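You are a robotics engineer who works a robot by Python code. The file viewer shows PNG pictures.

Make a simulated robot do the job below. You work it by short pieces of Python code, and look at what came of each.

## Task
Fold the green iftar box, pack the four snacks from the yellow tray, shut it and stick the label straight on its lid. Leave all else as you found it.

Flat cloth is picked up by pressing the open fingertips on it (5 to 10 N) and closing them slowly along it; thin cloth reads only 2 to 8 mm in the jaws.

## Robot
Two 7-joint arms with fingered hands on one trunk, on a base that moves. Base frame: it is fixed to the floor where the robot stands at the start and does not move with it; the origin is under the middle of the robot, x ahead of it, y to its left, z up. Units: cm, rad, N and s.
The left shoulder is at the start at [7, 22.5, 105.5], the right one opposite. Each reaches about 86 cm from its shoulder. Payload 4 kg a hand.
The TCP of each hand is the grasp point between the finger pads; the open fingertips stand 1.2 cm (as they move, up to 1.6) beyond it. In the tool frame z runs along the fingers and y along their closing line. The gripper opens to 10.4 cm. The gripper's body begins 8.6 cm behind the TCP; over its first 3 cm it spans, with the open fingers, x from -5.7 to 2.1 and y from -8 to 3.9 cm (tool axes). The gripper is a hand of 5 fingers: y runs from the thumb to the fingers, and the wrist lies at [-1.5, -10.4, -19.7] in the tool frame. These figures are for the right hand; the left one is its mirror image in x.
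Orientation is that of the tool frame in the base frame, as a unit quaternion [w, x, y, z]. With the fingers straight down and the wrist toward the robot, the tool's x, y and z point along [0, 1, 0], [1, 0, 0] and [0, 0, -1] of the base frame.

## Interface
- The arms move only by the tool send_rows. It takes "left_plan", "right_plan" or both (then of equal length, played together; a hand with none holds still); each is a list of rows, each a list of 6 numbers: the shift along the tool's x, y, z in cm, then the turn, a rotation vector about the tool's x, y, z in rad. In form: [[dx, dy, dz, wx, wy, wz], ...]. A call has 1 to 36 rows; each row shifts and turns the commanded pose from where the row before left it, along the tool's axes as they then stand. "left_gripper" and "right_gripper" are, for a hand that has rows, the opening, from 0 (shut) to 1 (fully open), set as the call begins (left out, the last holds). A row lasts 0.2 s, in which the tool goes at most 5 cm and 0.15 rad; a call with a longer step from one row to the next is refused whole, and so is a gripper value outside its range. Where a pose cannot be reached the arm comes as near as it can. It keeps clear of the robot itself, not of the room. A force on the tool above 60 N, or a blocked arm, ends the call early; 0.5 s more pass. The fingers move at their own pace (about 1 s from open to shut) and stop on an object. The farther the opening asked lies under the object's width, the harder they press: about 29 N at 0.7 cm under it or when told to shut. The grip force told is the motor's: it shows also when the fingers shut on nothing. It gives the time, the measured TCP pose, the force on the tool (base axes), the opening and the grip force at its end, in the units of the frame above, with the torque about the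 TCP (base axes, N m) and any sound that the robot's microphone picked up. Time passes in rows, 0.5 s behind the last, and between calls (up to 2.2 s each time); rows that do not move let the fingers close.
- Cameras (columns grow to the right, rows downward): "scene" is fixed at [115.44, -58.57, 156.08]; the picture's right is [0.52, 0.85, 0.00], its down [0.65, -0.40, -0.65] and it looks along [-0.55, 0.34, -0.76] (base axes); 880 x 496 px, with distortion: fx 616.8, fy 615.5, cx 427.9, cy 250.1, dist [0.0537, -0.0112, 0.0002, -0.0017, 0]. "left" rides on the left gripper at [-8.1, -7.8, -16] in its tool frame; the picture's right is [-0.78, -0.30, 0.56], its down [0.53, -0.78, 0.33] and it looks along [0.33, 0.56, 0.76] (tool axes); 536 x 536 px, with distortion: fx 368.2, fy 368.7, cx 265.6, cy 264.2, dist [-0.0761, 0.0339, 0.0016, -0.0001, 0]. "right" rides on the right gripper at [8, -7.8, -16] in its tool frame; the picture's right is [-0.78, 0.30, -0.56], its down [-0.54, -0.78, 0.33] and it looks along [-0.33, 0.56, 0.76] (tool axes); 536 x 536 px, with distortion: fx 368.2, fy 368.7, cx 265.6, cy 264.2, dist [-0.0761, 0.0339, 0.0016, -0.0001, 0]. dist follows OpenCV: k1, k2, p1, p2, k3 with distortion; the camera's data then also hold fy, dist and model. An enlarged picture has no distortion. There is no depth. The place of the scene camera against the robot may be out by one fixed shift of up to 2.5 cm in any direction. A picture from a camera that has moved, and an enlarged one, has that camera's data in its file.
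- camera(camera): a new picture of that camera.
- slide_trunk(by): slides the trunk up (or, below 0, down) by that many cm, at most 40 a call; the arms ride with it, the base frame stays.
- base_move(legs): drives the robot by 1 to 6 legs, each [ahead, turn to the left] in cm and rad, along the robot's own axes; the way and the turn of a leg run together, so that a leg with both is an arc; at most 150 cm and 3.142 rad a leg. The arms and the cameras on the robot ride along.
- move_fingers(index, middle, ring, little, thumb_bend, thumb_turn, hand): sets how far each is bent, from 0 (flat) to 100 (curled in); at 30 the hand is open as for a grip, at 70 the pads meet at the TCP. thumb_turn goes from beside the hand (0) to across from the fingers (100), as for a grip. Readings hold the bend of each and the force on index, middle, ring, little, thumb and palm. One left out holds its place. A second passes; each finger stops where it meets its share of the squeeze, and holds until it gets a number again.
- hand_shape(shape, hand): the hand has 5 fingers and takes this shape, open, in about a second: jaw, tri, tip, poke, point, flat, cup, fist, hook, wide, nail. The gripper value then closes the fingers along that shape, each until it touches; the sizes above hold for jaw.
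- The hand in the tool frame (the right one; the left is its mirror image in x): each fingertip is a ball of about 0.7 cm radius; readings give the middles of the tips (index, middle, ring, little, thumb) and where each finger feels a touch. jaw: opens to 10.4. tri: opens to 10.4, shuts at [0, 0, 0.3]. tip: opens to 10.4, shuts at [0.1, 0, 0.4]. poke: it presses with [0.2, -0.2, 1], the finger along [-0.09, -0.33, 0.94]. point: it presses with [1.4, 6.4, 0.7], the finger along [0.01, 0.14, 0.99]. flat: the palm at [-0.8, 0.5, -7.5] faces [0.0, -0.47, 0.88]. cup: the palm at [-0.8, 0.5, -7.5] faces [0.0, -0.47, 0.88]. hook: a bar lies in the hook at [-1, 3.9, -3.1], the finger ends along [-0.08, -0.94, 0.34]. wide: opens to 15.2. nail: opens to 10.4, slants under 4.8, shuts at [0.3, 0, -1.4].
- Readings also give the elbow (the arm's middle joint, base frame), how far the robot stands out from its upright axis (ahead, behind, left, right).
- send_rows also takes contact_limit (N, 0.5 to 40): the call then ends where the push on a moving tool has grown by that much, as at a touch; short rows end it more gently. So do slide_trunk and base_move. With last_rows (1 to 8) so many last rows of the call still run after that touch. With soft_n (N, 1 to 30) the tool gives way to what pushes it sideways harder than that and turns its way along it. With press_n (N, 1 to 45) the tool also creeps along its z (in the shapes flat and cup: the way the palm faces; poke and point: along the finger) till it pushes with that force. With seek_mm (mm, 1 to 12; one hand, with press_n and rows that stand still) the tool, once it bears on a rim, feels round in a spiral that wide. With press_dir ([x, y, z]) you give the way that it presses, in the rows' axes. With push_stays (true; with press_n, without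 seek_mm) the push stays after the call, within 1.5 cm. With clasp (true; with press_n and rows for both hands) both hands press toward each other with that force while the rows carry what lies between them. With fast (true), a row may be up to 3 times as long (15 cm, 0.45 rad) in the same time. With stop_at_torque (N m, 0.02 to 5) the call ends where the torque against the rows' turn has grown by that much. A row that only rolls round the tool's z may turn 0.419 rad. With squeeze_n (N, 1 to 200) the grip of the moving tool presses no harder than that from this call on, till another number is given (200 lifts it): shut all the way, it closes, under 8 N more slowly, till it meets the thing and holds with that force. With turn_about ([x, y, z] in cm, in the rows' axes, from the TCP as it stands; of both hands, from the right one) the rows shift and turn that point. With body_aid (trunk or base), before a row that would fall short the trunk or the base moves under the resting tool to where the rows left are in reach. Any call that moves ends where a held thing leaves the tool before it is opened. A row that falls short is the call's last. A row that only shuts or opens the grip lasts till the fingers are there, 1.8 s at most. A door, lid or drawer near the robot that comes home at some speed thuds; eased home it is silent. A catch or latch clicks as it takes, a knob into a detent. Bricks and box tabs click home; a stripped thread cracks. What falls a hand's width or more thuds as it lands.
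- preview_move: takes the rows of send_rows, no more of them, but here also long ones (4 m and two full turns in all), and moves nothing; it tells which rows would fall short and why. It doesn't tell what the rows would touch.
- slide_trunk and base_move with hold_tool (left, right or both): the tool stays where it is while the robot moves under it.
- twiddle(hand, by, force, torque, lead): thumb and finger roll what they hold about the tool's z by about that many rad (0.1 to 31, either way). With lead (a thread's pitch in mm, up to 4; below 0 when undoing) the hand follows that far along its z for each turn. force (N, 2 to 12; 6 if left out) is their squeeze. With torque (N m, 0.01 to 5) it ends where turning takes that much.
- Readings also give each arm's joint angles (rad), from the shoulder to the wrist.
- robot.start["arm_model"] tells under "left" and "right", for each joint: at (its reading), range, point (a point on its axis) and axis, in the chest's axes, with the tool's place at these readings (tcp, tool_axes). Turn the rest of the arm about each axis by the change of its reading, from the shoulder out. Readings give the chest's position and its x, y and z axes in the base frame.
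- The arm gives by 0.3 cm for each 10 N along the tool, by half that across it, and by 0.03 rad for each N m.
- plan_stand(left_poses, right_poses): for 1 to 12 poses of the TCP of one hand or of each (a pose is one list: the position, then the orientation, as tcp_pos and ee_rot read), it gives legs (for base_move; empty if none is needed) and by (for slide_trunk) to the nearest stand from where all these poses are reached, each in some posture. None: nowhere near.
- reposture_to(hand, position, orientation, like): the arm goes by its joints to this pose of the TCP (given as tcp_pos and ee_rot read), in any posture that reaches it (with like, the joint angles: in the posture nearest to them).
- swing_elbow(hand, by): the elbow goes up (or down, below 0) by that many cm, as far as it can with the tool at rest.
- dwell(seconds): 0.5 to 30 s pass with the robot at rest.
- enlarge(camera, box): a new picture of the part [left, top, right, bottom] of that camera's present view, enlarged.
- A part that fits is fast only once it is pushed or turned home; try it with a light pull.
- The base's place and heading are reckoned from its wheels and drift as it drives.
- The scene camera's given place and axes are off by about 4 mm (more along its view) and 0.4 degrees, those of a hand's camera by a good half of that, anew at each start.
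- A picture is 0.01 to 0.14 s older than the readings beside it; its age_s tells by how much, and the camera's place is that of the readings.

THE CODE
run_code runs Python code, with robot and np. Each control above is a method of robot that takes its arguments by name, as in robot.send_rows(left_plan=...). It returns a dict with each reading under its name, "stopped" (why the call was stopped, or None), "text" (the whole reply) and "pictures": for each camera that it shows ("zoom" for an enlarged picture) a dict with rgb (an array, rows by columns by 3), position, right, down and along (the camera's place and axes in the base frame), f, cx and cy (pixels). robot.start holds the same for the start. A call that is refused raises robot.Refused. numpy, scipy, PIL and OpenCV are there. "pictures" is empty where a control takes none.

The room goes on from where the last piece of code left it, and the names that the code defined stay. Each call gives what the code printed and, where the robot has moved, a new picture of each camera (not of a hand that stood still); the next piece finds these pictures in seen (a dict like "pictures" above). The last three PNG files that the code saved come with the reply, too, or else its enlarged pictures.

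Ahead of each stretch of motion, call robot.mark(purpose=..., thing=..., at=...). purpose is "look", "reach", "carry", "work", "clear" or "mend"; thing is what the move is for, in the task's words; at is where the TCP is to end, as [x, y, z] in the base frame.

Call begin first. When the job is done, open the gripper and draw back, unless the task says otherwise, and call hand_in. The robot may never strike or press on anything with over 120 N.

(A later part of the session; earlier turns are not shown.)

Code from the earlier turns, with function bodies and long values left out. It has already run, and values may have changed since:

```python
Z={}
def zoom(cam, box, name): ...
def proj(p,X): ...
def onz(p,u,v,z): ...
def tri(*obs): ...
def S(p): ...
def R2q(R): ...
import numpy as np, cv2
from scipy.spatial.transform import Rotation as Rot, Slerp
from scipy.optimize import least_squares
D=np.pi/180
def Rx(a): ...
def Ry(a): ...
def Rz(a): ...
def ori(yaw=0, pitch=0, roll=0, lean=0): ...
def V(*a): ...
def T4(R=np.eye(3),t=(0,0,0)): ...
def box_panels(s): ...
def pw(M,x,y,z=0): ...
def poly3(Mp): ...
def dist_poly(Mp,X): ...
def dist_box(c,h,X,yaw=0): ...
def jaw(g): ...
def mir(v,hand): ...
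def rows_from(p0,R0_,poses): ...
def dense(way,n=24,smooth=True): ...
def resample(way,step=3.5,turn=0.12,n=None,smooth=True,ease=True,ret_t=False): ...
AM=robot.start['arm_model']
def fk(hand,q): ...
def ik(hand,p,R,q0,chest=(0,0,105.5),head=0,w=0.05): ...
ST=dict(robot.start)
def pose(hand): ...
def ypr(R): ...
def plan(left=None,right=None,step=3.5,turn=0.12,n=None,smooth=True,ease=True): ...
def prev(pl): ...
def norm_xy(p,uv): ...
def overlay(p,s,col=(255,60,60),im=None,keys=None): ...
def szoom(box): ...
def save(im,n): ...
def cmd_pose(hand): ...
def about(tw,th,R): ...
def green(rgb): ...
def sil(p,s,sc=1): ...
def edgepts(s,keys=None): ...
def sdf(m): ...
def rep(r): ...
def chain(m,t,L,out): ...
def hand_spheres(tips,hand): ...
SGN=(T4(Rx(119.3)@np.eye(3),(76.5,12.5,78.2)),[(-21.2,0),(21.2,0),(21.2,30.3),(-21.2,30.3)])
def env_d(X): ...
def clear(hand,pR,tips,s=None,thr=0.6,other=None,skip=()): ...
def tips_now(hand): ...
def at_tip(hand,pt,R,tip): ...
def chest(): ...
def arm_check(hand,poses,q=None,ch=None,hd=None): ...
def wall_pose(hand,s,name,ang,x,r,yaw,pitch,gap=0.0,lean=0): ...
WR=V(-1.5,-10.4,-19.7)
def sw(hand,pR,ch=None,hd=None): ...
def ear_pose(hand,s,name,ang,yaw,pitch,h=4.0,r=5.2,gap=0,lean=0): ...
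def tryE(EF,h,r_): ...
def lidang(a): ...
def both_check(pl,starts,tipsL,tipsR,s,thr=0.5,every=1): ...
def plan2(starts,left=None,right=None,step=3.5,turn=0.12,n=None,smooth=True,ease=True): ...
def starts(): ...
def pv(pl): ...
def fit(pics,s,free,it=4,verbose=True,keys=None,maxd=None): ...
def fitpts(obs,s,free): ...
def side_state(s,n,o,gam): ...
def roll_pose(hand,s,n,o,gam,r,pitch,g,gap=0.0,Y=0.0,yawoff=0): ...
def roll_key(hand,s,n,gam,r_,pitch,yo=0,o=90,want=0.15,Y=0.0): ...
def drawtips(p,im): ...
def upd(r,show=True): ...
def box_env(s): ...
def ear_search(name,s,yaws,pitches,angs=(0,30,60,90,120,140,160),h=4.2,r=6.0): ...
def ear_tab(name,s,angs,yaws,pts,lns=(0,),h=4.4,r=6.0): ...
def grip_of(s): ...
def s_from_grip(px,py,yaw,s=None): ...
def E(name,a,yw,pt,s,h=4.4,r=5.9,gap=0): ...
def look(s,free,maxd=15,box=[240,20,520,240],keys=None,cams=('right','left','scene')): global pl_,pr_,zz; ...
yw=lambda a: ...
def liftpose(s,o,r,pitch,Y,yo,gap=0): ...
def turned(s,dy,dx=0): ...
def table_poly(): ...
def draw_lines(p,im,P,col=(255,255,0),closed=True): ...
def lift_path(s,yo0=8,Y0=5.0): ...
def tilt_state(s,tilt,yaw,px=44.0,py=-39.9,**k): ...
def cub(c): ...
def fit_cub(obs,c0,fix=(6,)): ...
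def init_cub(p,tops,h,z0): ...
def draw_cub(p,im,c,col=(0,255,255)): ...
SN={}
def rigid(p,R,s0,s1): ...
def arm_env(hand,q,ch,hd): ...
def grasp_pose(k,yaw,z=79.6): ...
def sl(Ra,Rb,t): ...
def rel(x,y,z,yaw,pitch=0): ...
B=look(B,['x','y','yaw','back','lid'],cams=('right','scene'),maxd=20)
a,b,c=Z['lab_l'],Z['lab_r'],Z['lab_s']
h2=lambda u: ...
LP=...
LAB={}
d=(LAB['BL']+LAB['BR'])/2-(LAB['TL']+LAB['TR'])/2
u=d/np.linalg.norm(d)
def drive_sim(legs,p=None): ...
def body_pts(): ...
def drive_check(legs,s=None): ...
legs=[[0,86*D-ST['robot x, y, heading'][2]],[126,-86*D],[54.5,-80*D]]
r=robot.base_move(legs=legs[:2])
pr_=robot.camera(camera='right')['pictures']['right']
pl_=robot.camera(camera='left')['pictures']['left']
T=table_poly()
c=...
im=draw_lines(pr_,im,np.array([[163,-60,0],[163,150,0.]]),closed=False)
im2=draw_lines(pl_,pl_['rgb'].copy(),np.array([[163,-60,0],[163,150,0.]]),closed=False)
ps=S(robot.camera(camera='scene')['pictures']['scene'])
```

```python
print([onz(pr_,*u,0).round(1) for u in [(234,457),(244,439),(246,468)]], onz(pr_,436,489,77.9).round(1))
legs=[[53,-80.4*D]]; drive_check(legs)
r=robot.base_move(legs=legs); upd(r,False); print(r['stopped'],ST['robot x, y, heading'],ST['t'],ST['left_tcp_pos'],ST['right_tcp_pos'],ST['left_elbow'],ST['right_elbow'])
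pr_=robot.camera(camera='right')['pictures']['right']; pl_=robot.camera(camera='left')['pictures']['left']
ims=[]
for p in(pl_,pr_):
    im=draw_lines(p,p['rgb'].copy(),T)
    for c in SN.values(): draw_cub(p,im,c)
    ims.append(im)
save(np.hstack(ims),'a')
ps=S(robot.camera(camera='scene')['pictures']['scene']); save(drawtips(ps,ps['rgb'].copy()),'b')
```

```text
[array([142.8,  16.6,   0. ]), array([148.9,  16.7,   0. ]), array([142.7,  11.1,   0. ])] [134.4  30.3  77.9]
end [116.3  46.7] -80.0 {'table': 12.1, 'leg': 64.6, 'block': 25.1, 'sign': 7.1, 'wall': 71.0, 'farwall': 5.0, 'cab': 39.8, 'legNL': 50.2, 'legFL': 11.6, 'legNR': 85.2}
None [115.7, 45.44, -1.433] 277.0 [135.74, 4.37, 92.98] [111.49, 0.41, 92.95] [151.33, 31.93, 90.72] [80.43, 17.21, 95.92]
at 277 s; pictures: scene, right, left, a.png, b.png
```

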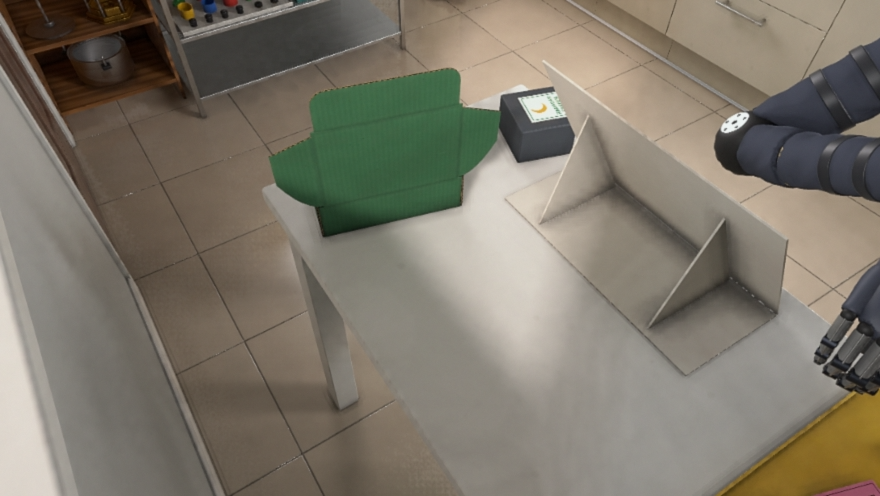

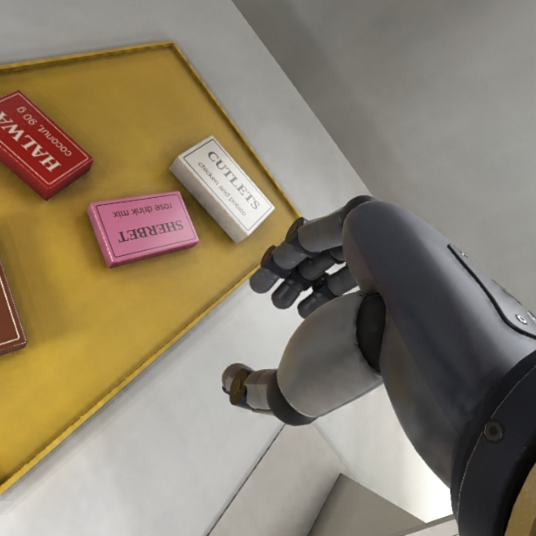

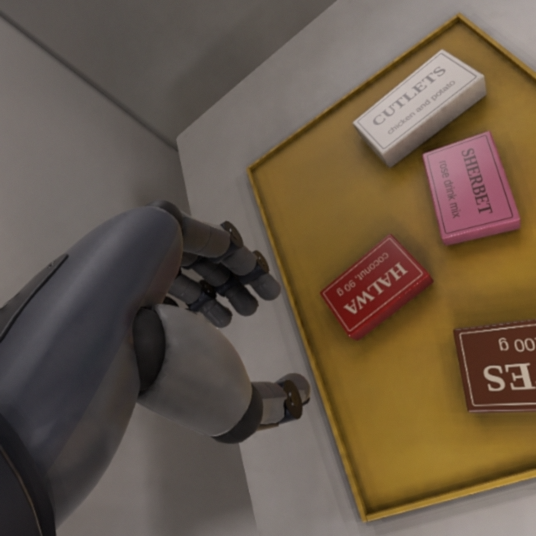

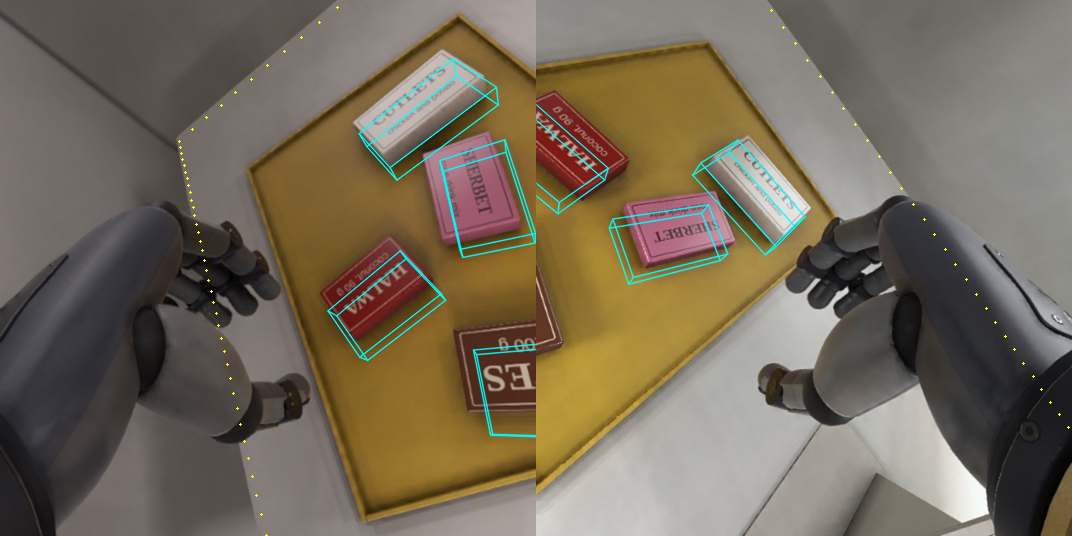

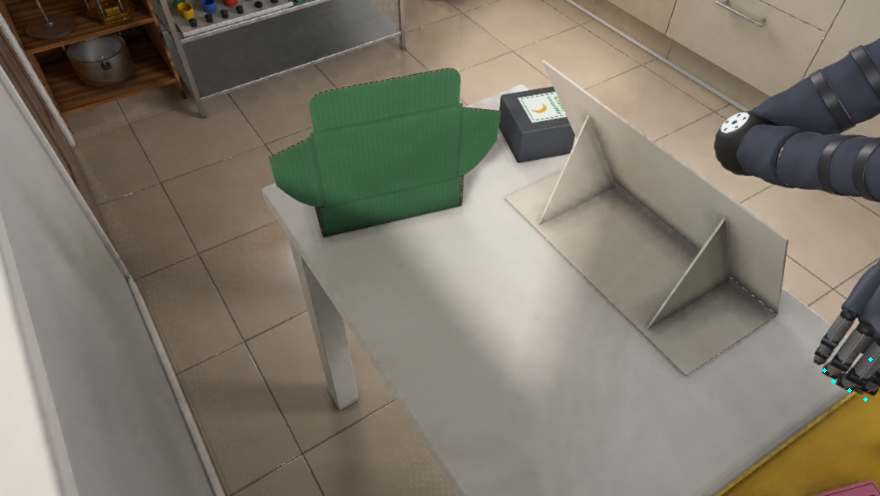

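```python
a=zoom('left',[310,35,536,261],'t_l1'); b=zoom('left',[310,210,536,436],'t_l2'); c=zoom('right',[0,80,290,370],'t_r')
save(cv2.resize(a['rgb'],None,fx=2,fy=2,interpolation=cv2.INTER_CUBIC),'a'); save(cv2.resize(b['rgb'],None,fx=2,fy=2,interpolation=cv2.INTER_CUBIC),'b'); save(cv2.resize(c['rgb'],None,fx=2,fy=2,interpolation=cv2.INTER_CUBIC),'c')
```

```text
t_l1 (536, 536, 3) 827.1 -99.9 541.2
t_l2 (536, 536, 3) 833.8 -100.9 130.3
t_r (536, 536, 3) 653.6 491.6 341.9
at 277 s; pictures: a.png, b.png, c.png
```

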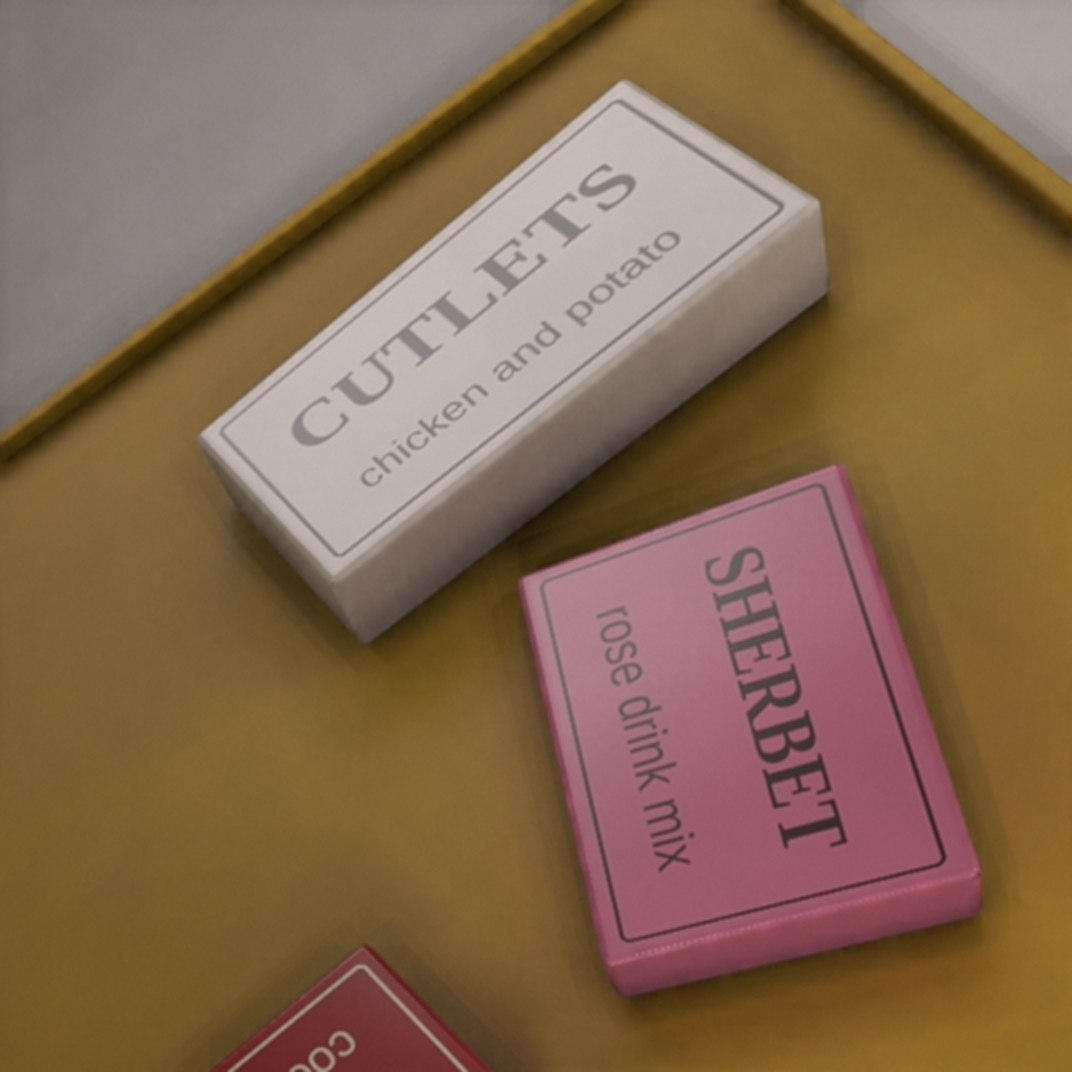

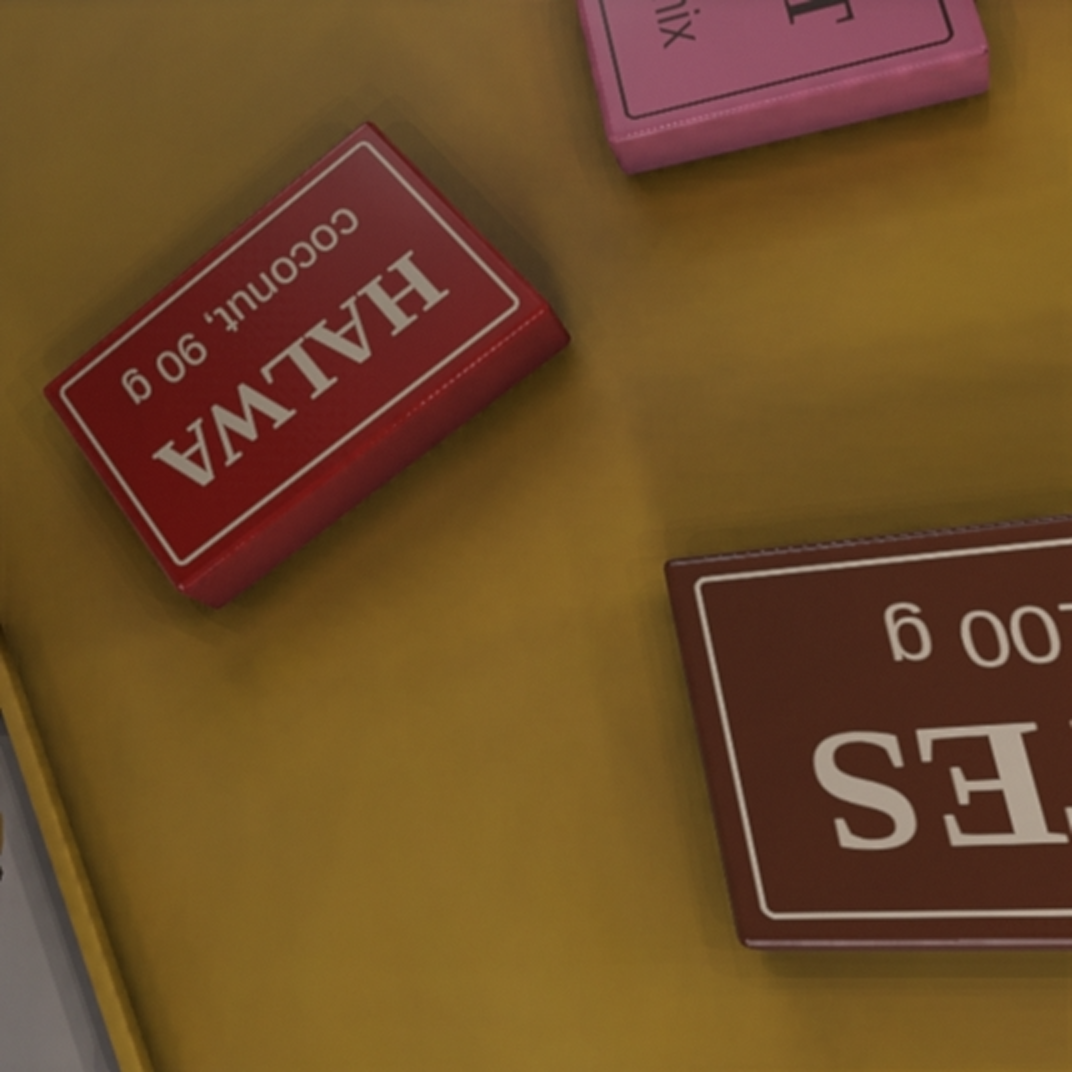

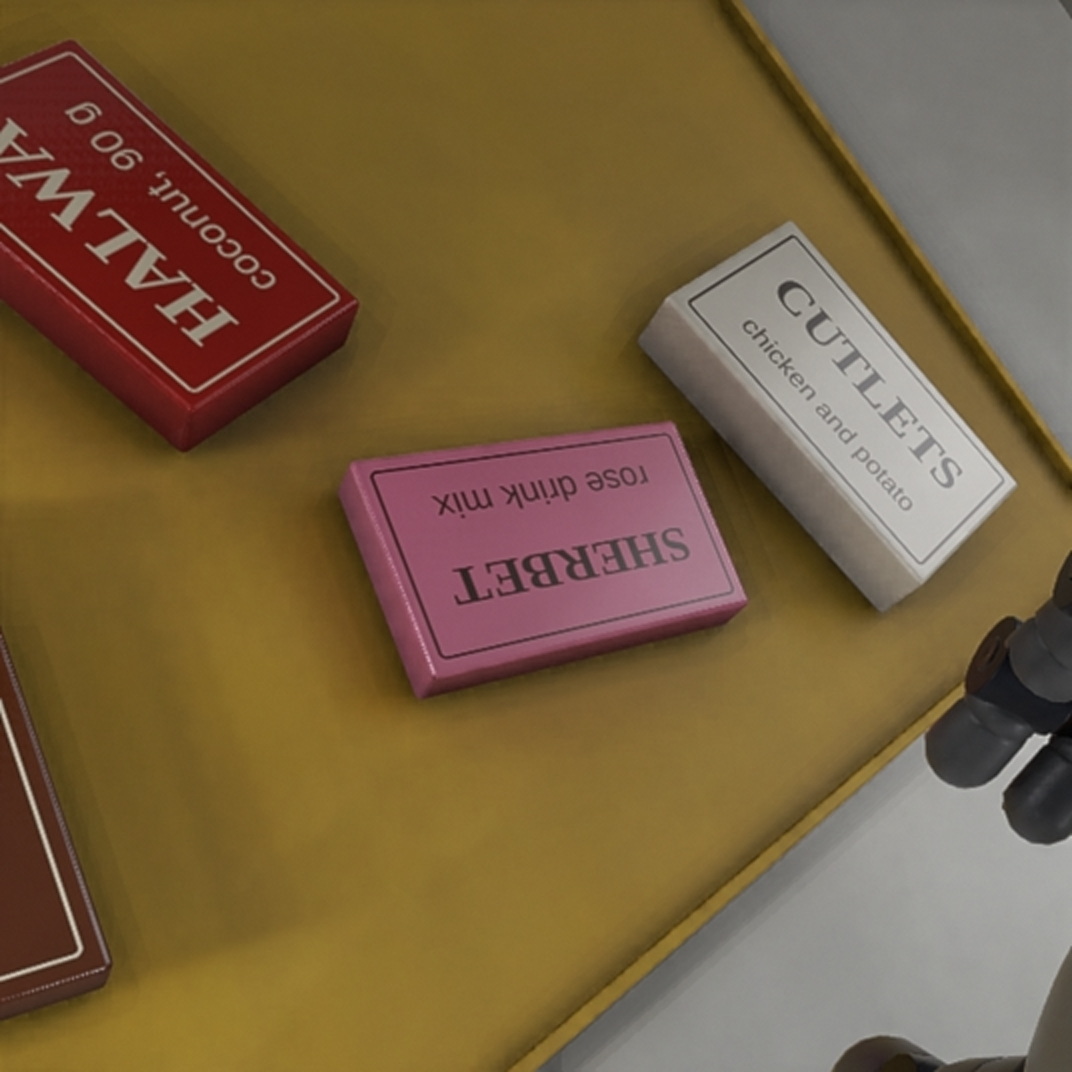

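```python
a,b,c=Z['t_l1'],Z['t_l2'],Z['t_r']
def O(p,top,*uv): return [(p,top,np.array(h2(u))) for u in uv]
OB={'cutlets':O(a,1,(196,440),(624,78),(823,203),(331,579))+O(a,0,(366,646),(831,292))+O(c,1,(790,220),(1019,485),(923,585),(667,299))+O(c,0,(637,341),(882,613)),
'sherbet':O(a,1,(516,580),(844,461),(982,872),(609,966))+O(a,0,(624,999),(982,914))+O(c,1,(351,462),(675,420),(750,602),(437,683))+O(c,0,(421,700),(336,492),(727,623)),
'halwa':O(b,1,(42,392),(370,119),(551,304),(181,591))+O(b,0,(215,610),(573,342))+O(c,1,(71,38),(361,302),(189,410))+O(c,0,(184,452),(346,344)),
'dates':O(b,1,(664,563),(743,948))+O(c,1,(111,967))+O(c,0,(104,987))}
SN0=dict(SN); SN={}
for k,ob in OB.items():
    c0=SN0[k].copy(); c0[1]-=1.5
    if k=='dates': c0[6]=np.mean([SN[j][6] for j in SN]); cc,e=fit_cub(ob,c0,fix=(6,))
    else: cc,e=fit_cub(ob,c0,fix=())
    SN[k]=cc; print(k,cc.round(2),round(e,1),(cc-SN0[k]).round(1))
ims=[]
for p in(pl_,pr_):
    im=p['rgb'].copy()
    for cc in SN.values(): draw_cub(p,im,cc)
    ims.append(im)
save(np.hstack(ims),'a')
print(tri((pl_,248,168),(pr_,174,41)), [onz(pl_,*u,79.8).round(1) for u in [(460,13),(364,520)]], onz(pr_,0,492,79.8).round(1))
```

```text
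cutlets [ 121.25  -15.4  -172.67   10.41    5.67    2.3    78.74] 1.8 [ 0.1 -1.3  0.2 -0.3 -0.1  0.1  0.4]
sherbet [121.8   -5.42  73.61   8.39   5.41   1.48  78.73] 4.2 [ 0.5 -1.5  1.3 -0.1  0.4 -0.3  0.4]
halwa [ 132.26   -1.55 -166.95    8.03    5.08    1.72   78.41] 6.1 [ 0.1 -2.  -0.4  0.1  0.2 -0.2  0.1]
dates [124.36   8.64 164.08   9.77   5.57   1.52  78.63] 2.5 [ 0.5 -1.8  1.4  0.1  0.2 -0.6  0.3]
(array([140.41, -24.39,  78.49]), [0.09, 0.09]) [array([112.6, -23.1,  79.8]), array([139.5,  14.3,  79.8])] [112.5  13.1  79.8]
at 277 s; pictures: a.png
```

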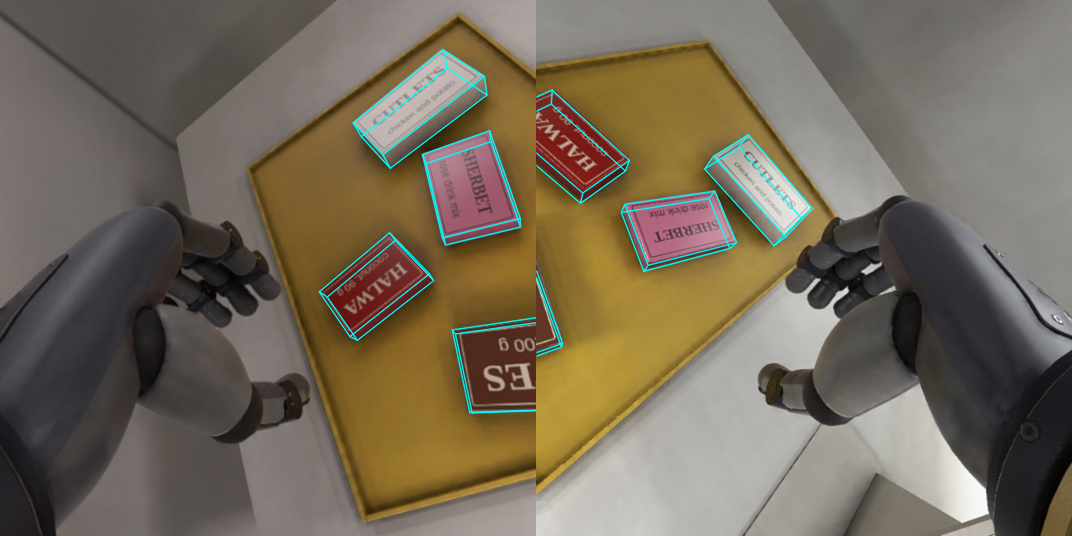

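```python
for k,(H_k) in dict(cutlets=2.3,sherbet=1.65,halwa=1.8,dates=2.0).items(): SN[k][5]=H_k; SN[k][6]=78.5
YAW={'sherbet':SN['sherbet'][2]-90,'cutlets':SN['cutlets'][2]+90,'halwa':SN['halwa'][2]+90,'dates':SN['dates'][2]-270}
print(YAW)
def gp(hand,k,z,dy=0.0,cx=-0.4):
    R=ori(YAW[k],0); p=V(SN[k][0],SN[k][1],0)-R@mir(V(cx,0,0),hand)+R@V(0,dy,0); p[2]=z; return p,R
OFF=V(0.5,-1.6,0)   # odometry frame minus true frame
def arm_path(hand,poses,q=None):
    q=np.array(ST[hand+'_joint angles']) if q is None else q; c,h=chest(); out=[]
    for w in poses:
        q,e,pts=ik(hand,*w,q,c,h); S_=np.vstack([np.linspace(pts[1],pts[3],12),np.linspace(pts[3],pts[5],12)])-OFF
        out.append((round(e,1),round(float(dist_poly(SGN,S_).min()-5),1),round(float(164-S_[:,0].max()-6),1),round(float(S_[:,2].min()),0),pts[3].round(0)))
    return out,q
st=starts()
g1=gp('right','sherbet',80.1); g2=gp('right','cutlets',82.4)
P=resample([st['right'],(g1[0]+V(0,0,5),g1[1]),g1,(g1[0]+V(0,0,4.5),g1[1]),(g2[0]+V(0,0,2.2),g2[1]),g2],step=4)
o,q=arm_path('right',P)
for a_ in o: print(a_)
print(poly3(SGN).round(1))
```

```text
{'sherbet': np.float64(-16.387935812775368), 'cutlets': np.float64(-82.67447633564038), 'halwa': np.float64(-76.94515393078984), 'dates': np.float64(-105.91998560059042)}
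(np.float64(0.0), 9.0, 51.9, 96.0, array([81., 17., 96.]))
(np.float64(0.0), 7.8, 50.8, 96.0, array([82., 16., 96.]))
(np.float64(0.0), 6.2, 49.8, 96.0, array([83., 16., 96.]))
(np.float64(0.0), 4.8, 48.8, 96.0, array([84., 15., 96.]))
(np.float64(0.0), 3.5, 48.0, 97.0, array([85., 14., 97.]))
(np.float64(0.0), 2.3, 47.3, 97.0, array([85., 14., 97.]))
(np.float64(0.0), 1.3, 47.0, 97.0, array([86., 13., 97.]))
(np.float64(0.0), 0.4, 47.0, 97.0, array([86., 13., 97.]))
(np.float64(0.0), -0.4, 47.0, 96.0, array([86., 14., 96.]))
(np.float64(0.0), 0.2, 47.0, 97.0, array([86., 13., 97.]))
(np.float64(0.0), 0.9, 46.9, 97.0, array([86., 13., 97.]))
(np.float64(0.0), 1.2, 46.5, 96.0, array([86., 14., 96.]))
(np.float64(0.0), 1.4, 46.0, 96.0, array([87., 14., 96.]))
(np.float64(0.0), 1.6, 45.4, 96.0, array([88., 14., 96.]))
(np.float64(0.0), 1.5, 44.7, 96.0, array([89., 14., 96.]))
(np.float64(0.0), 1.6, 43.9, 96.0, array([90., 13., 96.]))
(np.float64(0.0), 1.7, 42.9, 96.0, array([91., 13., 96.]))
(np.float64(0.0), 1.9, 41.9, 96.0, array([93., 13., 96.]))
(np.float64(0.0), 2.4, 40.8, 96.0, array([94., 13., 96.]))
(np.float64(0.0), 2.8, 39.7, 96.0, array([95., 13., 96.]))
(np.float64(0.0), 2.7, 39.7, 95.0, array([95., 13., 95.]))
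[[ 55.3  12.5  78.2]
 [ 97.7  12.5  78.2]
 [ 97.7  -2.3 104.6]
 [ 55.3  -2.3 104.6]]
at 277 s; pictures: scene
```

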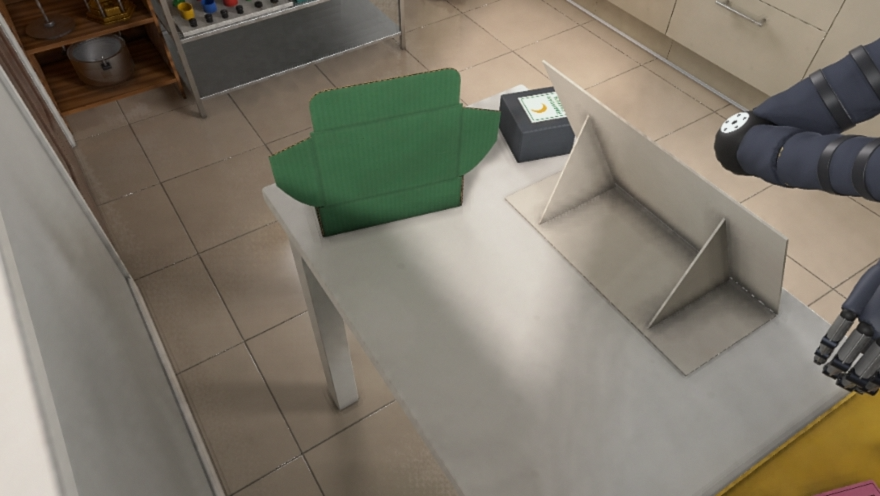

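```python
def q_swing(hand,dz):
    q0=np.array(ST[hand+'_joint angles']); c,h=chest(); p,R=pose(hand); Rc=Rz(h); pl_c=Rc.T@(p-c); Rl=Rc.T@R; rg=np.array(AM[hand]['range'])
    z0=fk(hand,q0)[2][3][2]; q=q0.copy()
    for t in np.linspace(0,1,7)[1:]:
        qq=q.copy()
        def f(q):
            a_,B_,pts=fk(hand,q); return np.r_[a_-pl_c,20*Rot.from_matrix(B_@Rl.T).as_rotvec(),0.3*(pts[3][2]-z0-dz*t),0.05*(q-qq)]
        q=least_squares(f,np.clip(q,rg[:,0]+1e-3,rg[:,1]-1e-3),bounds=(rg[:,0],rg[:,1])).x
    return q
for dz in(-4,-6,-7,-8):
    q=q_swing('right',dz); o,q2=arm_path('right',[st['right']]+P+[gp('right','cutlets',80.1)],q)
    print(dz,q.round(2),o[0],'min sign',min(a_[1] for a_ in o),'err',max(a_[0] for a_ in o),o[9],o[-1],q2.round(2))
stl=st['left']; l1=gp('left','halwa',80.1); l2=gp('left','dates',82.1)
PL=resample([stl,(l1[0]+V(0,0,5),l1[1]),l1,(l1[0]+V(0,0,4.5),l1[1]),(l2[0]+V(0,0,2.2),l2[1]),l2],step=4)
o,q=arm_path('left',PL); print([a_[2] for a_ in o],o[-1])
```

```text
-4 [ 0.41  0.39 -0.56  2.32  0.33 -1.8   0.53] (np.float64(0.0), 9.9, 52.4, 92.0, array([85., 20., 92.])) min sign 0.5 err 0.0 (np.float64(0.0), 0.5, 47.0, 93.0, array([89., 17., 93.])) (np.float64(0.0), 4.4, 39.7, 93.0, array([98., 16., 93.])) [ 0.57  0.03 -0.65  1.41 -0.03 -1.34  0.66]
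-6 [ 0.33  0.27 -0.46  2.32  0.24 -1.85  0.38] (np.float64(0.0), 10.8, 52.4, 90.0, array([89., 22., 90.])) min sign 1.4 err 0.0 (np.float64(0.0), 1.4, 47.0, 92.0, array([91., 18., 92.])) (np.float64(0.0), 5.9, 39.7, 92.0, array([100.,  18.,  92.])) [ 0.52 -0.05 -0.53  1.41 -0.12 -1.33  0.56]
-7 [ 0.29  0.18 -0.4   2.32  0.17 -1.87  0.27] (np.float64(0.0), 11.2, 52.4, 89.0, array([91., 24., 89.])) min sign 2.1 err 0.0 (np.float64(0.0), 2.1, 47.0, 91.0, array([93., 19., 91.])) (np.float64(0.0), 7.1, 39.7, 92.0, array([101.,  19.,  92.])) [ 0.49 -0.1  -0.46  1.41 -0.17 -1.32  0.49]
-8 [ 0.23  0.01 -0.31  2.32  0.04 -1.89  0.07] (np.float64(0.0), 12.2, 52.4, 88.0, array([96., 26., 88.])) min sign 3.6 err 0.0 (np.float64(0.0), 3.6, 47.0, 90.0, array([96., 21., 90.])) (np.float64(0.0), 9.2, 39.7, 92.0, array([104.,  21.,  92.])) [ 0.44 -0.21 -0.32  1.41 -0.28 -1.29  0.37]
[7.9, 9.5, 11.2, 11.2, 11.2, 10.8, 10.2, 10.1, 9.9, 9.0, 8.6] (np.float64(0.0), 30.1, 8.6, 89.0, array([150.,  37.,  89.]))
at 277 s; pictures: none, as the robot has not moved
```

```python
robot.mark(purpose='reach',thing='sherbet snack',at=[float(v) for v in g1[0]])
upd(robot.swing_elbow(hand='right',by=-8),False); print(ST['right_elbow'],ST['right_joint angles'])
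st=starts()
hov=(g1[0]+V(0,0,4.5),g1[1])
pl=plan2(st,right=[((st['right'][0]+hov[0])/2+V(0.5,0,1.5),sl(st['right'][1],hov[1],0.55)),hov],step=4,turn=0.14)
both_check(pl,st,jaw(0.4),jaw(0.72),None,thr=2)
o,q=arm_path('right',resample([st['right'],hov,g1])); print([a_[1] for a_ in o])
if min(a_[1] for a_ in o)>2 and pv(pl):
    upd(robot.send_rows(**pl,right_gripper=0.72)); o,q=arm_path('right',[pose('right'),g1]); print(o)
    pr_=robot.camera(camera='right')['pictures']['right']; im=pr_['rgb'].copy()
    for cc in SN.values(): draw_cub(pr_,im,cc)
    save(drawtips(pr_,im),'a')
```

```text
[93.85, 25.2, 88.19] [0.243, 0.08, -0.335, 2.335, 0.096, -1.883, 0.152]
[11.2, 9.9, 8.6, 7.5, 6.4, 5.5, 4.6, 3.7, 3.1, 2.9]
preview: every row is in reach
t 280.5 stopped: None
  right [121.96, -4.89, 84.67] ypl [-15.8   0.1  -0.2] F [-0.5, 0.5, -0.2] w 7.46 ff [0.0, 0.0, 0.0, 0.1, 0.0, 0.0] elb [91.43, 16.83, 92.64] q [0.518, 0.211, -0.565, 1.717, 0.775, -1.443, -0.442]
[(np.float64(0.0), 2.2, 47.0, 92.0, array([92., 17., 92.])), (np.float64(0.0), 1.5, 47.0, 92.0, array([91., 19., 92.]))]
at 280 s; pictures: scene, right, a.png
```

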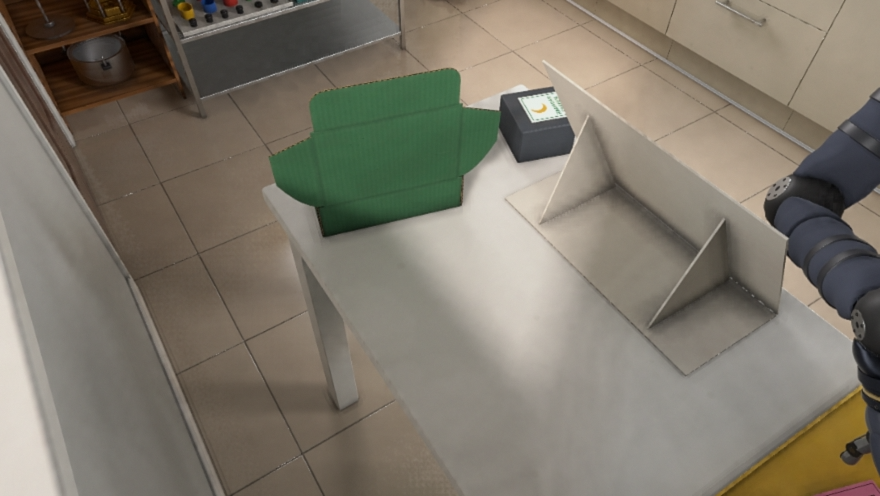

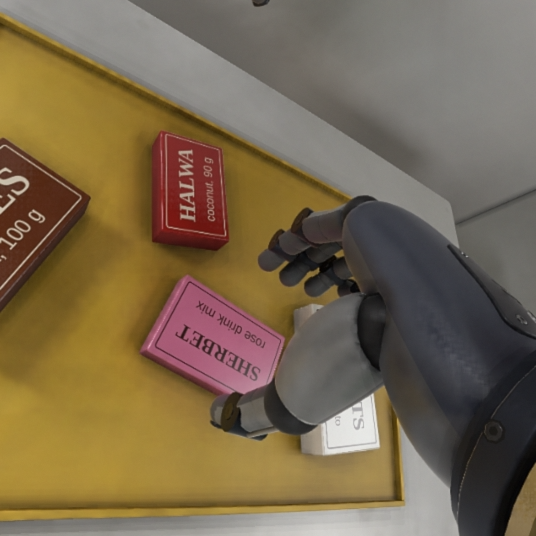

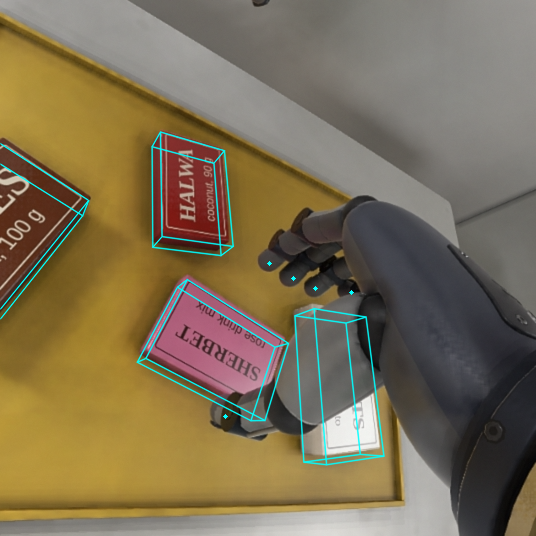

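```python
z=szoom([730,150,880,496]); im=z['rgb'].copy()
c,h=chest(); _,_,pts=fk('right',np.array(ST['right_joint angles'])); Pj=pts@Rz(h).T+c
for off,col in((V(0,0,0),(255,0,0)),(OFF,(0,255,0))):
    for q in np.linspace(Pj[3],Pj[5],8): cv2.circle(im,tuple(np.int32(proj(z,q-off)[0])),3,col,-1)
    p,R=pose('right'); cv2.circle(im,tuple(np.int32(proj(z,p+R@np.array(ST['right_fingertips'][4])-off)[0])),3,col,-1)
draw_lines(z,im,poly3(SGN)); save(im,'a'); print(z['f'],np.linalg.norm(Pj[3]-z['position']))
for ln in(0,-8,-12):
    R=ori(YAW['sherbet'],0,0,ln); print(ln,(R@WR).round(1),arm_path('right',[(g1[0]+V(0,0,2),R),(g1[0],R)])[0])
```

```text
898.9 102.75659127368556
0 [-10.4   1.5  19.7] [(np.float64(0.0), 1.8, 47.0, 92.0, array([91., 18., 92.])), (np.float64(0.0), 1.5, 47.0, 92.0, array([91., 19., 92.]))]
-8 [-9.6  4.1 19.7] [(np.float64(0.0), 3.1, 46.3, 91.0, array([91., 19., 91.])), (np.float64(0.0), 2.8, 46.3, 91.0, array([91., 20., 91.]))]
-12 [-9.2  5.5 19.6] [(np.float64(0.0), 3.8, 45.9, 91.0, array([91., 20., 91.])), (np.float64(0.0), 3.5, 45.9, 91.0, array([90., 20., 91.]))]
at 280 s; pictures: a.png
```

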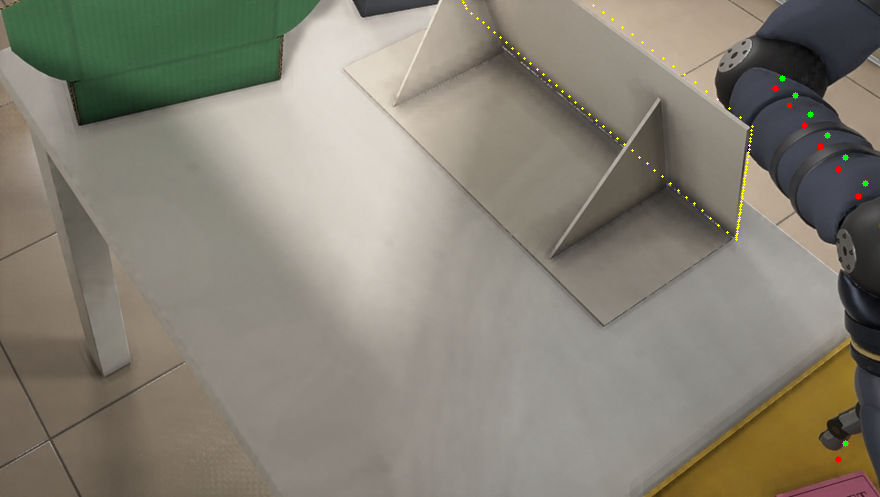

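```python
OFF=V(1.2,-0.7,0)
upd(robot.swing_elbow(hand='right',by=-3),False); print(ST['right_elbow'],ST['right_joint angles'],ST['stopped'])
# refit the sherbet from the close view
SN['sherbet'][:2]+=V(0.25,0.1)
g1=gp('right','sherbet',79.9); Rl=ori(YAW['sherbet'],0,0,-8); g1=(g1[0],Rl)
st=starts()
P=resample([st['right'],(g1[0]+V(0,0,1.6),Rl)],n=3,ease=False)
o,q=arm_path('right',[st['right']]+P+[g1]); print(o)
if min(a_[1] for a_ in o)>2.5:
    upd(robot.send_rows(right_plan=rows_from(*st['right'],P)),False); print(ST['right_elbow'],arm_path('right',[pose('right'),g1])[0])
    pr_=robot.camera(camera='right')['pictures']['right']; im=pr_['rgb'].copy()
    for cc in SN.values(): draw_cub(pr_,im,cc)
    save(drawtips(pr_,im),'a'); print(ST['right_fingertips'],ST['right_tcp_pos'])
```

```text
[96.54, 19.81, 90.67] [0.428, 0.042, -0.379, 1.716, 0.623, -1.567, -0.595] None
[(np.float64(0.0), 3.0, 47.9, 91.0, array([96., 20., 91.])), (np.float64(0.0), 3.3, 47.5, 90.0, array([96., 21., 90.])), (np.float64(0.0), 3.7, 47.1, 90.0, array([96., 22., 90.])), (np.float64(0.0), 4.0, 46.7, 90.0, array([95., 22., 90.])), (np.float64(0.0), 3.8, 46.7, 89.0, array([95., 23., 89.]))]
[93.59, 20.75, 90.02] [(np.float64(0.0), 3.4, 46.5, 90.0, array([94., 21., 90.])), (np.float64(0.0), 3.0, 46.7, 90.0, array([94., 22., 90.]))]
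[[0.62, 4.37, 0.43], [-1.17, 4.39, 0.34], [-2.76, 4.52, 0.07], [-4.32, 4.71, -1.39], [0.0, -4.45, 0.3]] [122.19, -4.92, 81.58]
at 282 s; pictures: scene, right, a.png
```

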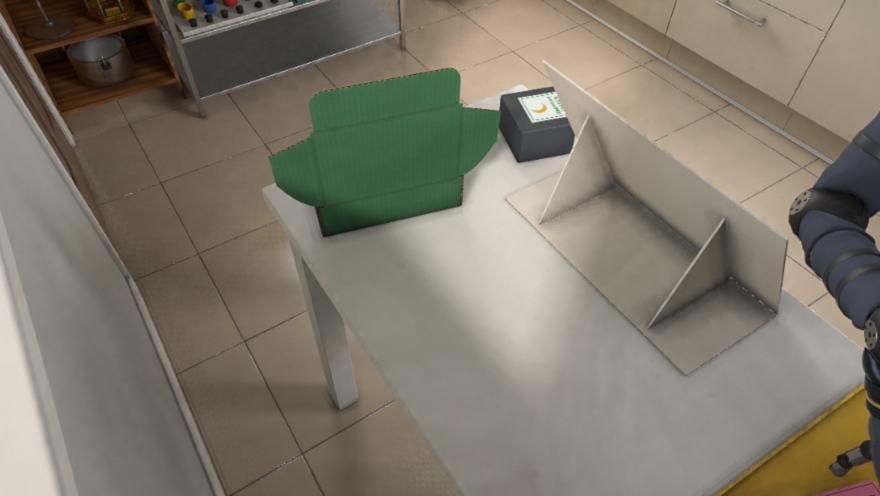

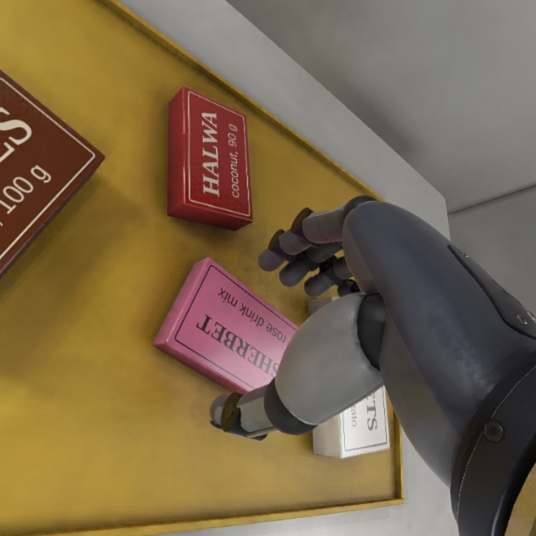

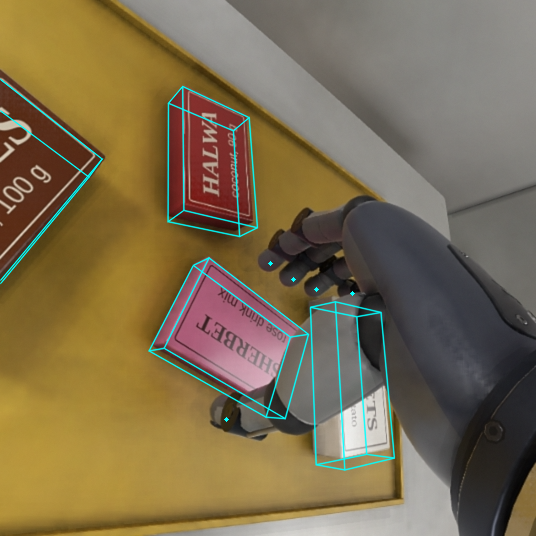

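```python
cur=(g1[0]+V(0,0,1.6),Rl)
def touch_down(hand,cur,dz,n=3,lim=3,**k):
    W=[(cur[0]-V(0,0,dz*(i+1)/n),cur[1]) for i in range(n)]
    r=robot.send_rows(**{hand+'_plan':rows_from(*cur,W)},contact_limit=lim,**k); upd(r,False)
    print(hand,'touch:',r['stopped'],ST[hand+'_tcp_pos'],ST[hand+'_force'],ST[hand+'_finger forces']); return r
r=touch_down('right',cur,1.9)
cur=cmd_pose('right'); p=pose('right')[0]; print(cur[0])
w=(V(cur[0][0],cur[0][1],p[2]+(0.15 if r['stopped'] else 0)),cur[1])
r=robot.send_rows(right_plan=rows_from(*cur,[w,w]),right_gripper=0.3,squeeze_n=10); upd(r)
```

```text
!! stopped in row 3 (right hand): the force on the tool changed by as much as was asked; the commanded pose now lies on the row's line, as far along as the tool got []
right touch: stopped in row 3 (right hand): the force on the tool changed by as much as was asked; the commanded pose now lies on the row's line, as far along as the tool got [122.02, -4.81, 79.84] [0.5, 0.0, 0.8] [0.4, 0.0, 0.1, 0.1, 0.0, 0.0]
[122.14  -4.94  79.82]
t 284.6 stopped: None
  right [122.06, -4.94, 79.97] ypl [-16.3  -0.6  -8. ] F [-0.5, 0.7, -0.1] w 5.14 ff [1.2, 0.6, 0.7, 0.1, 2.8, 0.1] elb [91.27, 20.1, 91.08] q [0.421, 0.209, -0.625, 1.71, 0.597, -1.292, -0.49]
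  >> right_touch: [[0.53, 2.43, 0.33], [-1.07, 2.39, 0.35], [-2.69, 2.45, 0.11], -, [-0.01, -3.01, 0.3]]
at 285 s; pictures: scene, right
```

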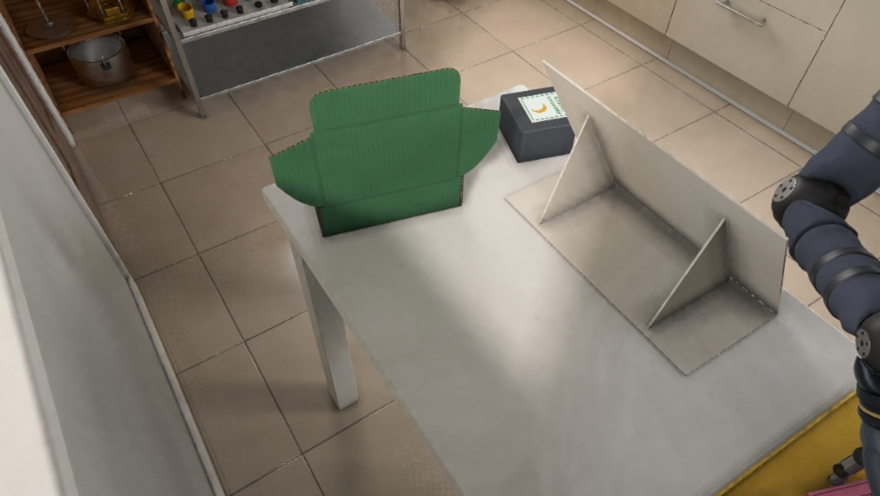

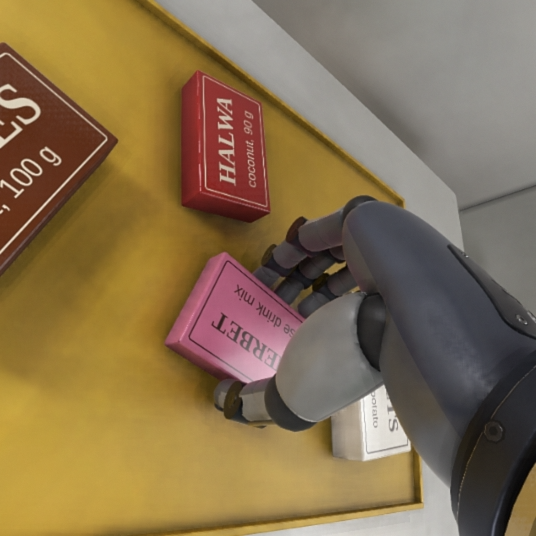

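```python
for k in SN: SN[k][6]=78.4
SN['cutlets'][:2]+=V(0.25,0.05); SN['halwa'][:2]+=V(0.1,0.1)
st=starts(); pR,RR=pose('right'); zg=pR[2]
dY=YAW['cutlets']-YAW['sherbet']
R2=Rz(dY)@st['right'][1]
cpk=RR.T@(V(*SN['sherbet'][:2],0)-V(pR[0],pR[1],0)); cpk_w=Rz(YAW['sherbet'])@V(-0.29,-0.4,0)
p2=V(*SN['cutlets'][:2],zg+2.3)-Rz(dY)@cpk_w; print(p2)
g2=(p2+V(0,0,0.45),R2)
wr=[(st['right'][0]+V(0.3,0,3.2),sl(st['right'][1],R2,0.04)),((st['right'][0]+p2)/2+V(0.6,0,3.6),sl(st['right'][1],R2,0.55)),(p2+V(0,0,2.0),R2),g2]
l1=gp('left','halwa',79.85)
n=12
PR=resample([st['right']]+wr,n=n)
PL=[st['left']]*4+resample([st['left'],(l1[0]+V(0.8,1,7),sl(st['left'][1],l1[1],0.7)),(l1[0]+V(0,0,1.9),l1[1])],n=n-4)
pl={'right_plan':rows_from(*st['right'],PR),'left_plan':rows_from(*st['left'],PL)}
both_check(pl,st,jaw(0.7),jaw(0.5),None,thr=2.0)
o,q=arm_path('right',[pose('right')]+PR); print([a_[1] for a_ in o]); print([a_[2] for a_ in arm_path('left',PL)[0]])
print(np.abs(np.array(pl['right_plan'])).max(0)); ok=pv(pl)
```

```text
[121.93 -15.59  82.27]
7 L {'palm/otherhand': 1.4, 'thumb/otherhand': 1.5} R {'cam/otherhand': 1.4}
8 L {'palm/otherhand': 0.1, 'thumb/otherhand': 0.8} R {'cam/otherhand': 0.1}
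9 L {'palm/otherhand': 0.5, 'thumb/otherhand': 1.9} R {'cam/otherhand': 0.5}
[2.1, 2.7, 3.6, 4.2, 4.6, 4.9, 5.2, 5.5, 5.7, 5.9, 6.2, 6.8, 6.7]
[7.8, 7.8, 7.8, 7.8, 8.1, 8.9, 9.6, 10.4, 11.0, 11.3, 11.7, 11.8]
[1.11 1.26 1.73 0.02 0.   0.11]
preview: every row is in reach
at 285 s; pictures: scene
```

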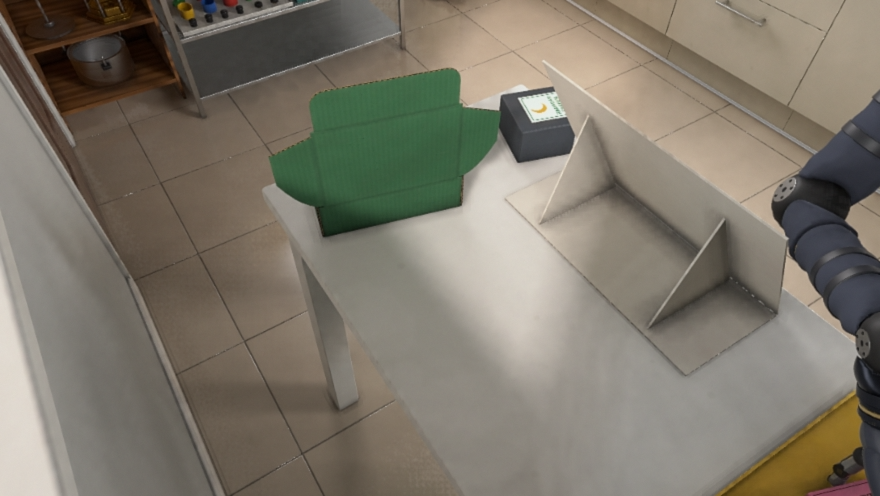

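```python
PL=[st['left']]*2+resample([st['left'],(l1[0]+V(3.0,4.0,6.5),sl(st['left'][1],l1[1],0.7)),(l1[0]+V(1.0,1.2,3.4),l1[1]),(l1[0]+V(0,0,1.9),l1[1])],n=n-2)
pl={'right_plan':rows_from(*st['right'],PR),'left_plan':rows_from(*st['left'],PL)}
both_check(pl,st,jaw(0.7),jaw(0.5),None,thr=3.0)
print(clear('left',PL[-1],jaw(0.7),None,6,('right',g2,jaw(0.5)),skip=('table',)), clear('left',l1,jaw(0.7),None,6,('right',(p2-V(0,0,2.3),R2),jaw(0.5)),skip=('table',)))
```

```text
1 L {} R {'index_tip/table': 2.5, 'middle_tip/table': 2.7, 'thumb_tip/table': 2.8}
12 L {'index_tip/table': 2.7, 'middle_tip/table': 2.7, 'thumb_tip/table': 2.9} R {}
{'palm/otherhand': 3.8, 'cam/otherhand': 4.3, 'index/otherhand': 4.9, 'middle/otherhand': 4.9, 'thumb/otherhand': 5.6, 'ring/otherhand': 5.7, 'wrist/otherhand': 5.7} {'palm/otherhand': 3.2, 'index/otherhand': 4.0, 'cam/otherhand': 4.0, 'middle/otherhand': 4.1, 'ring/otherhand': 5.0, 'thumb/otherhand': 5.0, 'wrist/otherhand': 5.6, 'little/otherhand': 6.0}
at 285 s; pictures: none, as the robot has not moved
```

```python
if pv(pl):
    robot.mark(purpose='carry',thing='sherbet snack onto the cutlets snack',at=[float(v) for v in p2])
    upd(robot.send_rows(**pl,left_gripper=0.7)); print(ST['left_tcp_pos'],ST['left_elbow'])
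    def look_sn(extra={}):
        global pr_,pl_
        pr_=robot.camera(camera='right')['pictures']['right']; pl_=robot.camera(camera='left')['pictures']['left']; ims=[]
        for p in(pl_,pr_):
            im=p['rgb'].copy()
            for cc in SN.values(): draw_cub(p,im,cc)
            ims.append(drawtips(p,im))
        save(np.hstack(ims),'a')
    SN['sherbet'][:3]=[*SN['cutlets'][:2],SN['cutlets'][2]]; SN['sherbet'][6]=78.4+2.75
    look_sn()
```

```text
preview: every row is in reach
t 287.4 stopped: None
  right [122.01, -15.63, 82.92] ypl [-82.8  -0.5  -7.4] F [-0.1, -0.8, -1.3] w 4.84 ff [5.1, 3.8, 1.3, 0.1, 10.3, 0.0] elb [98.71, 13.93, 94.78] q [0.663, 0.01, -0.724, 1.398, -0.065, -1.484, 0.67]
  >> right_touch: [[0.77, 2.7, 0.45], [-1.16, 2.6, 0.42], [-2.66, 2.52, 0.22], -, [-0.03, -2.85, 0.39]]
[132.02, -1.46, 81.78] [146.99, 32.42, 89.09]
at 287 s; pictures: scene, right, left, a.png
```

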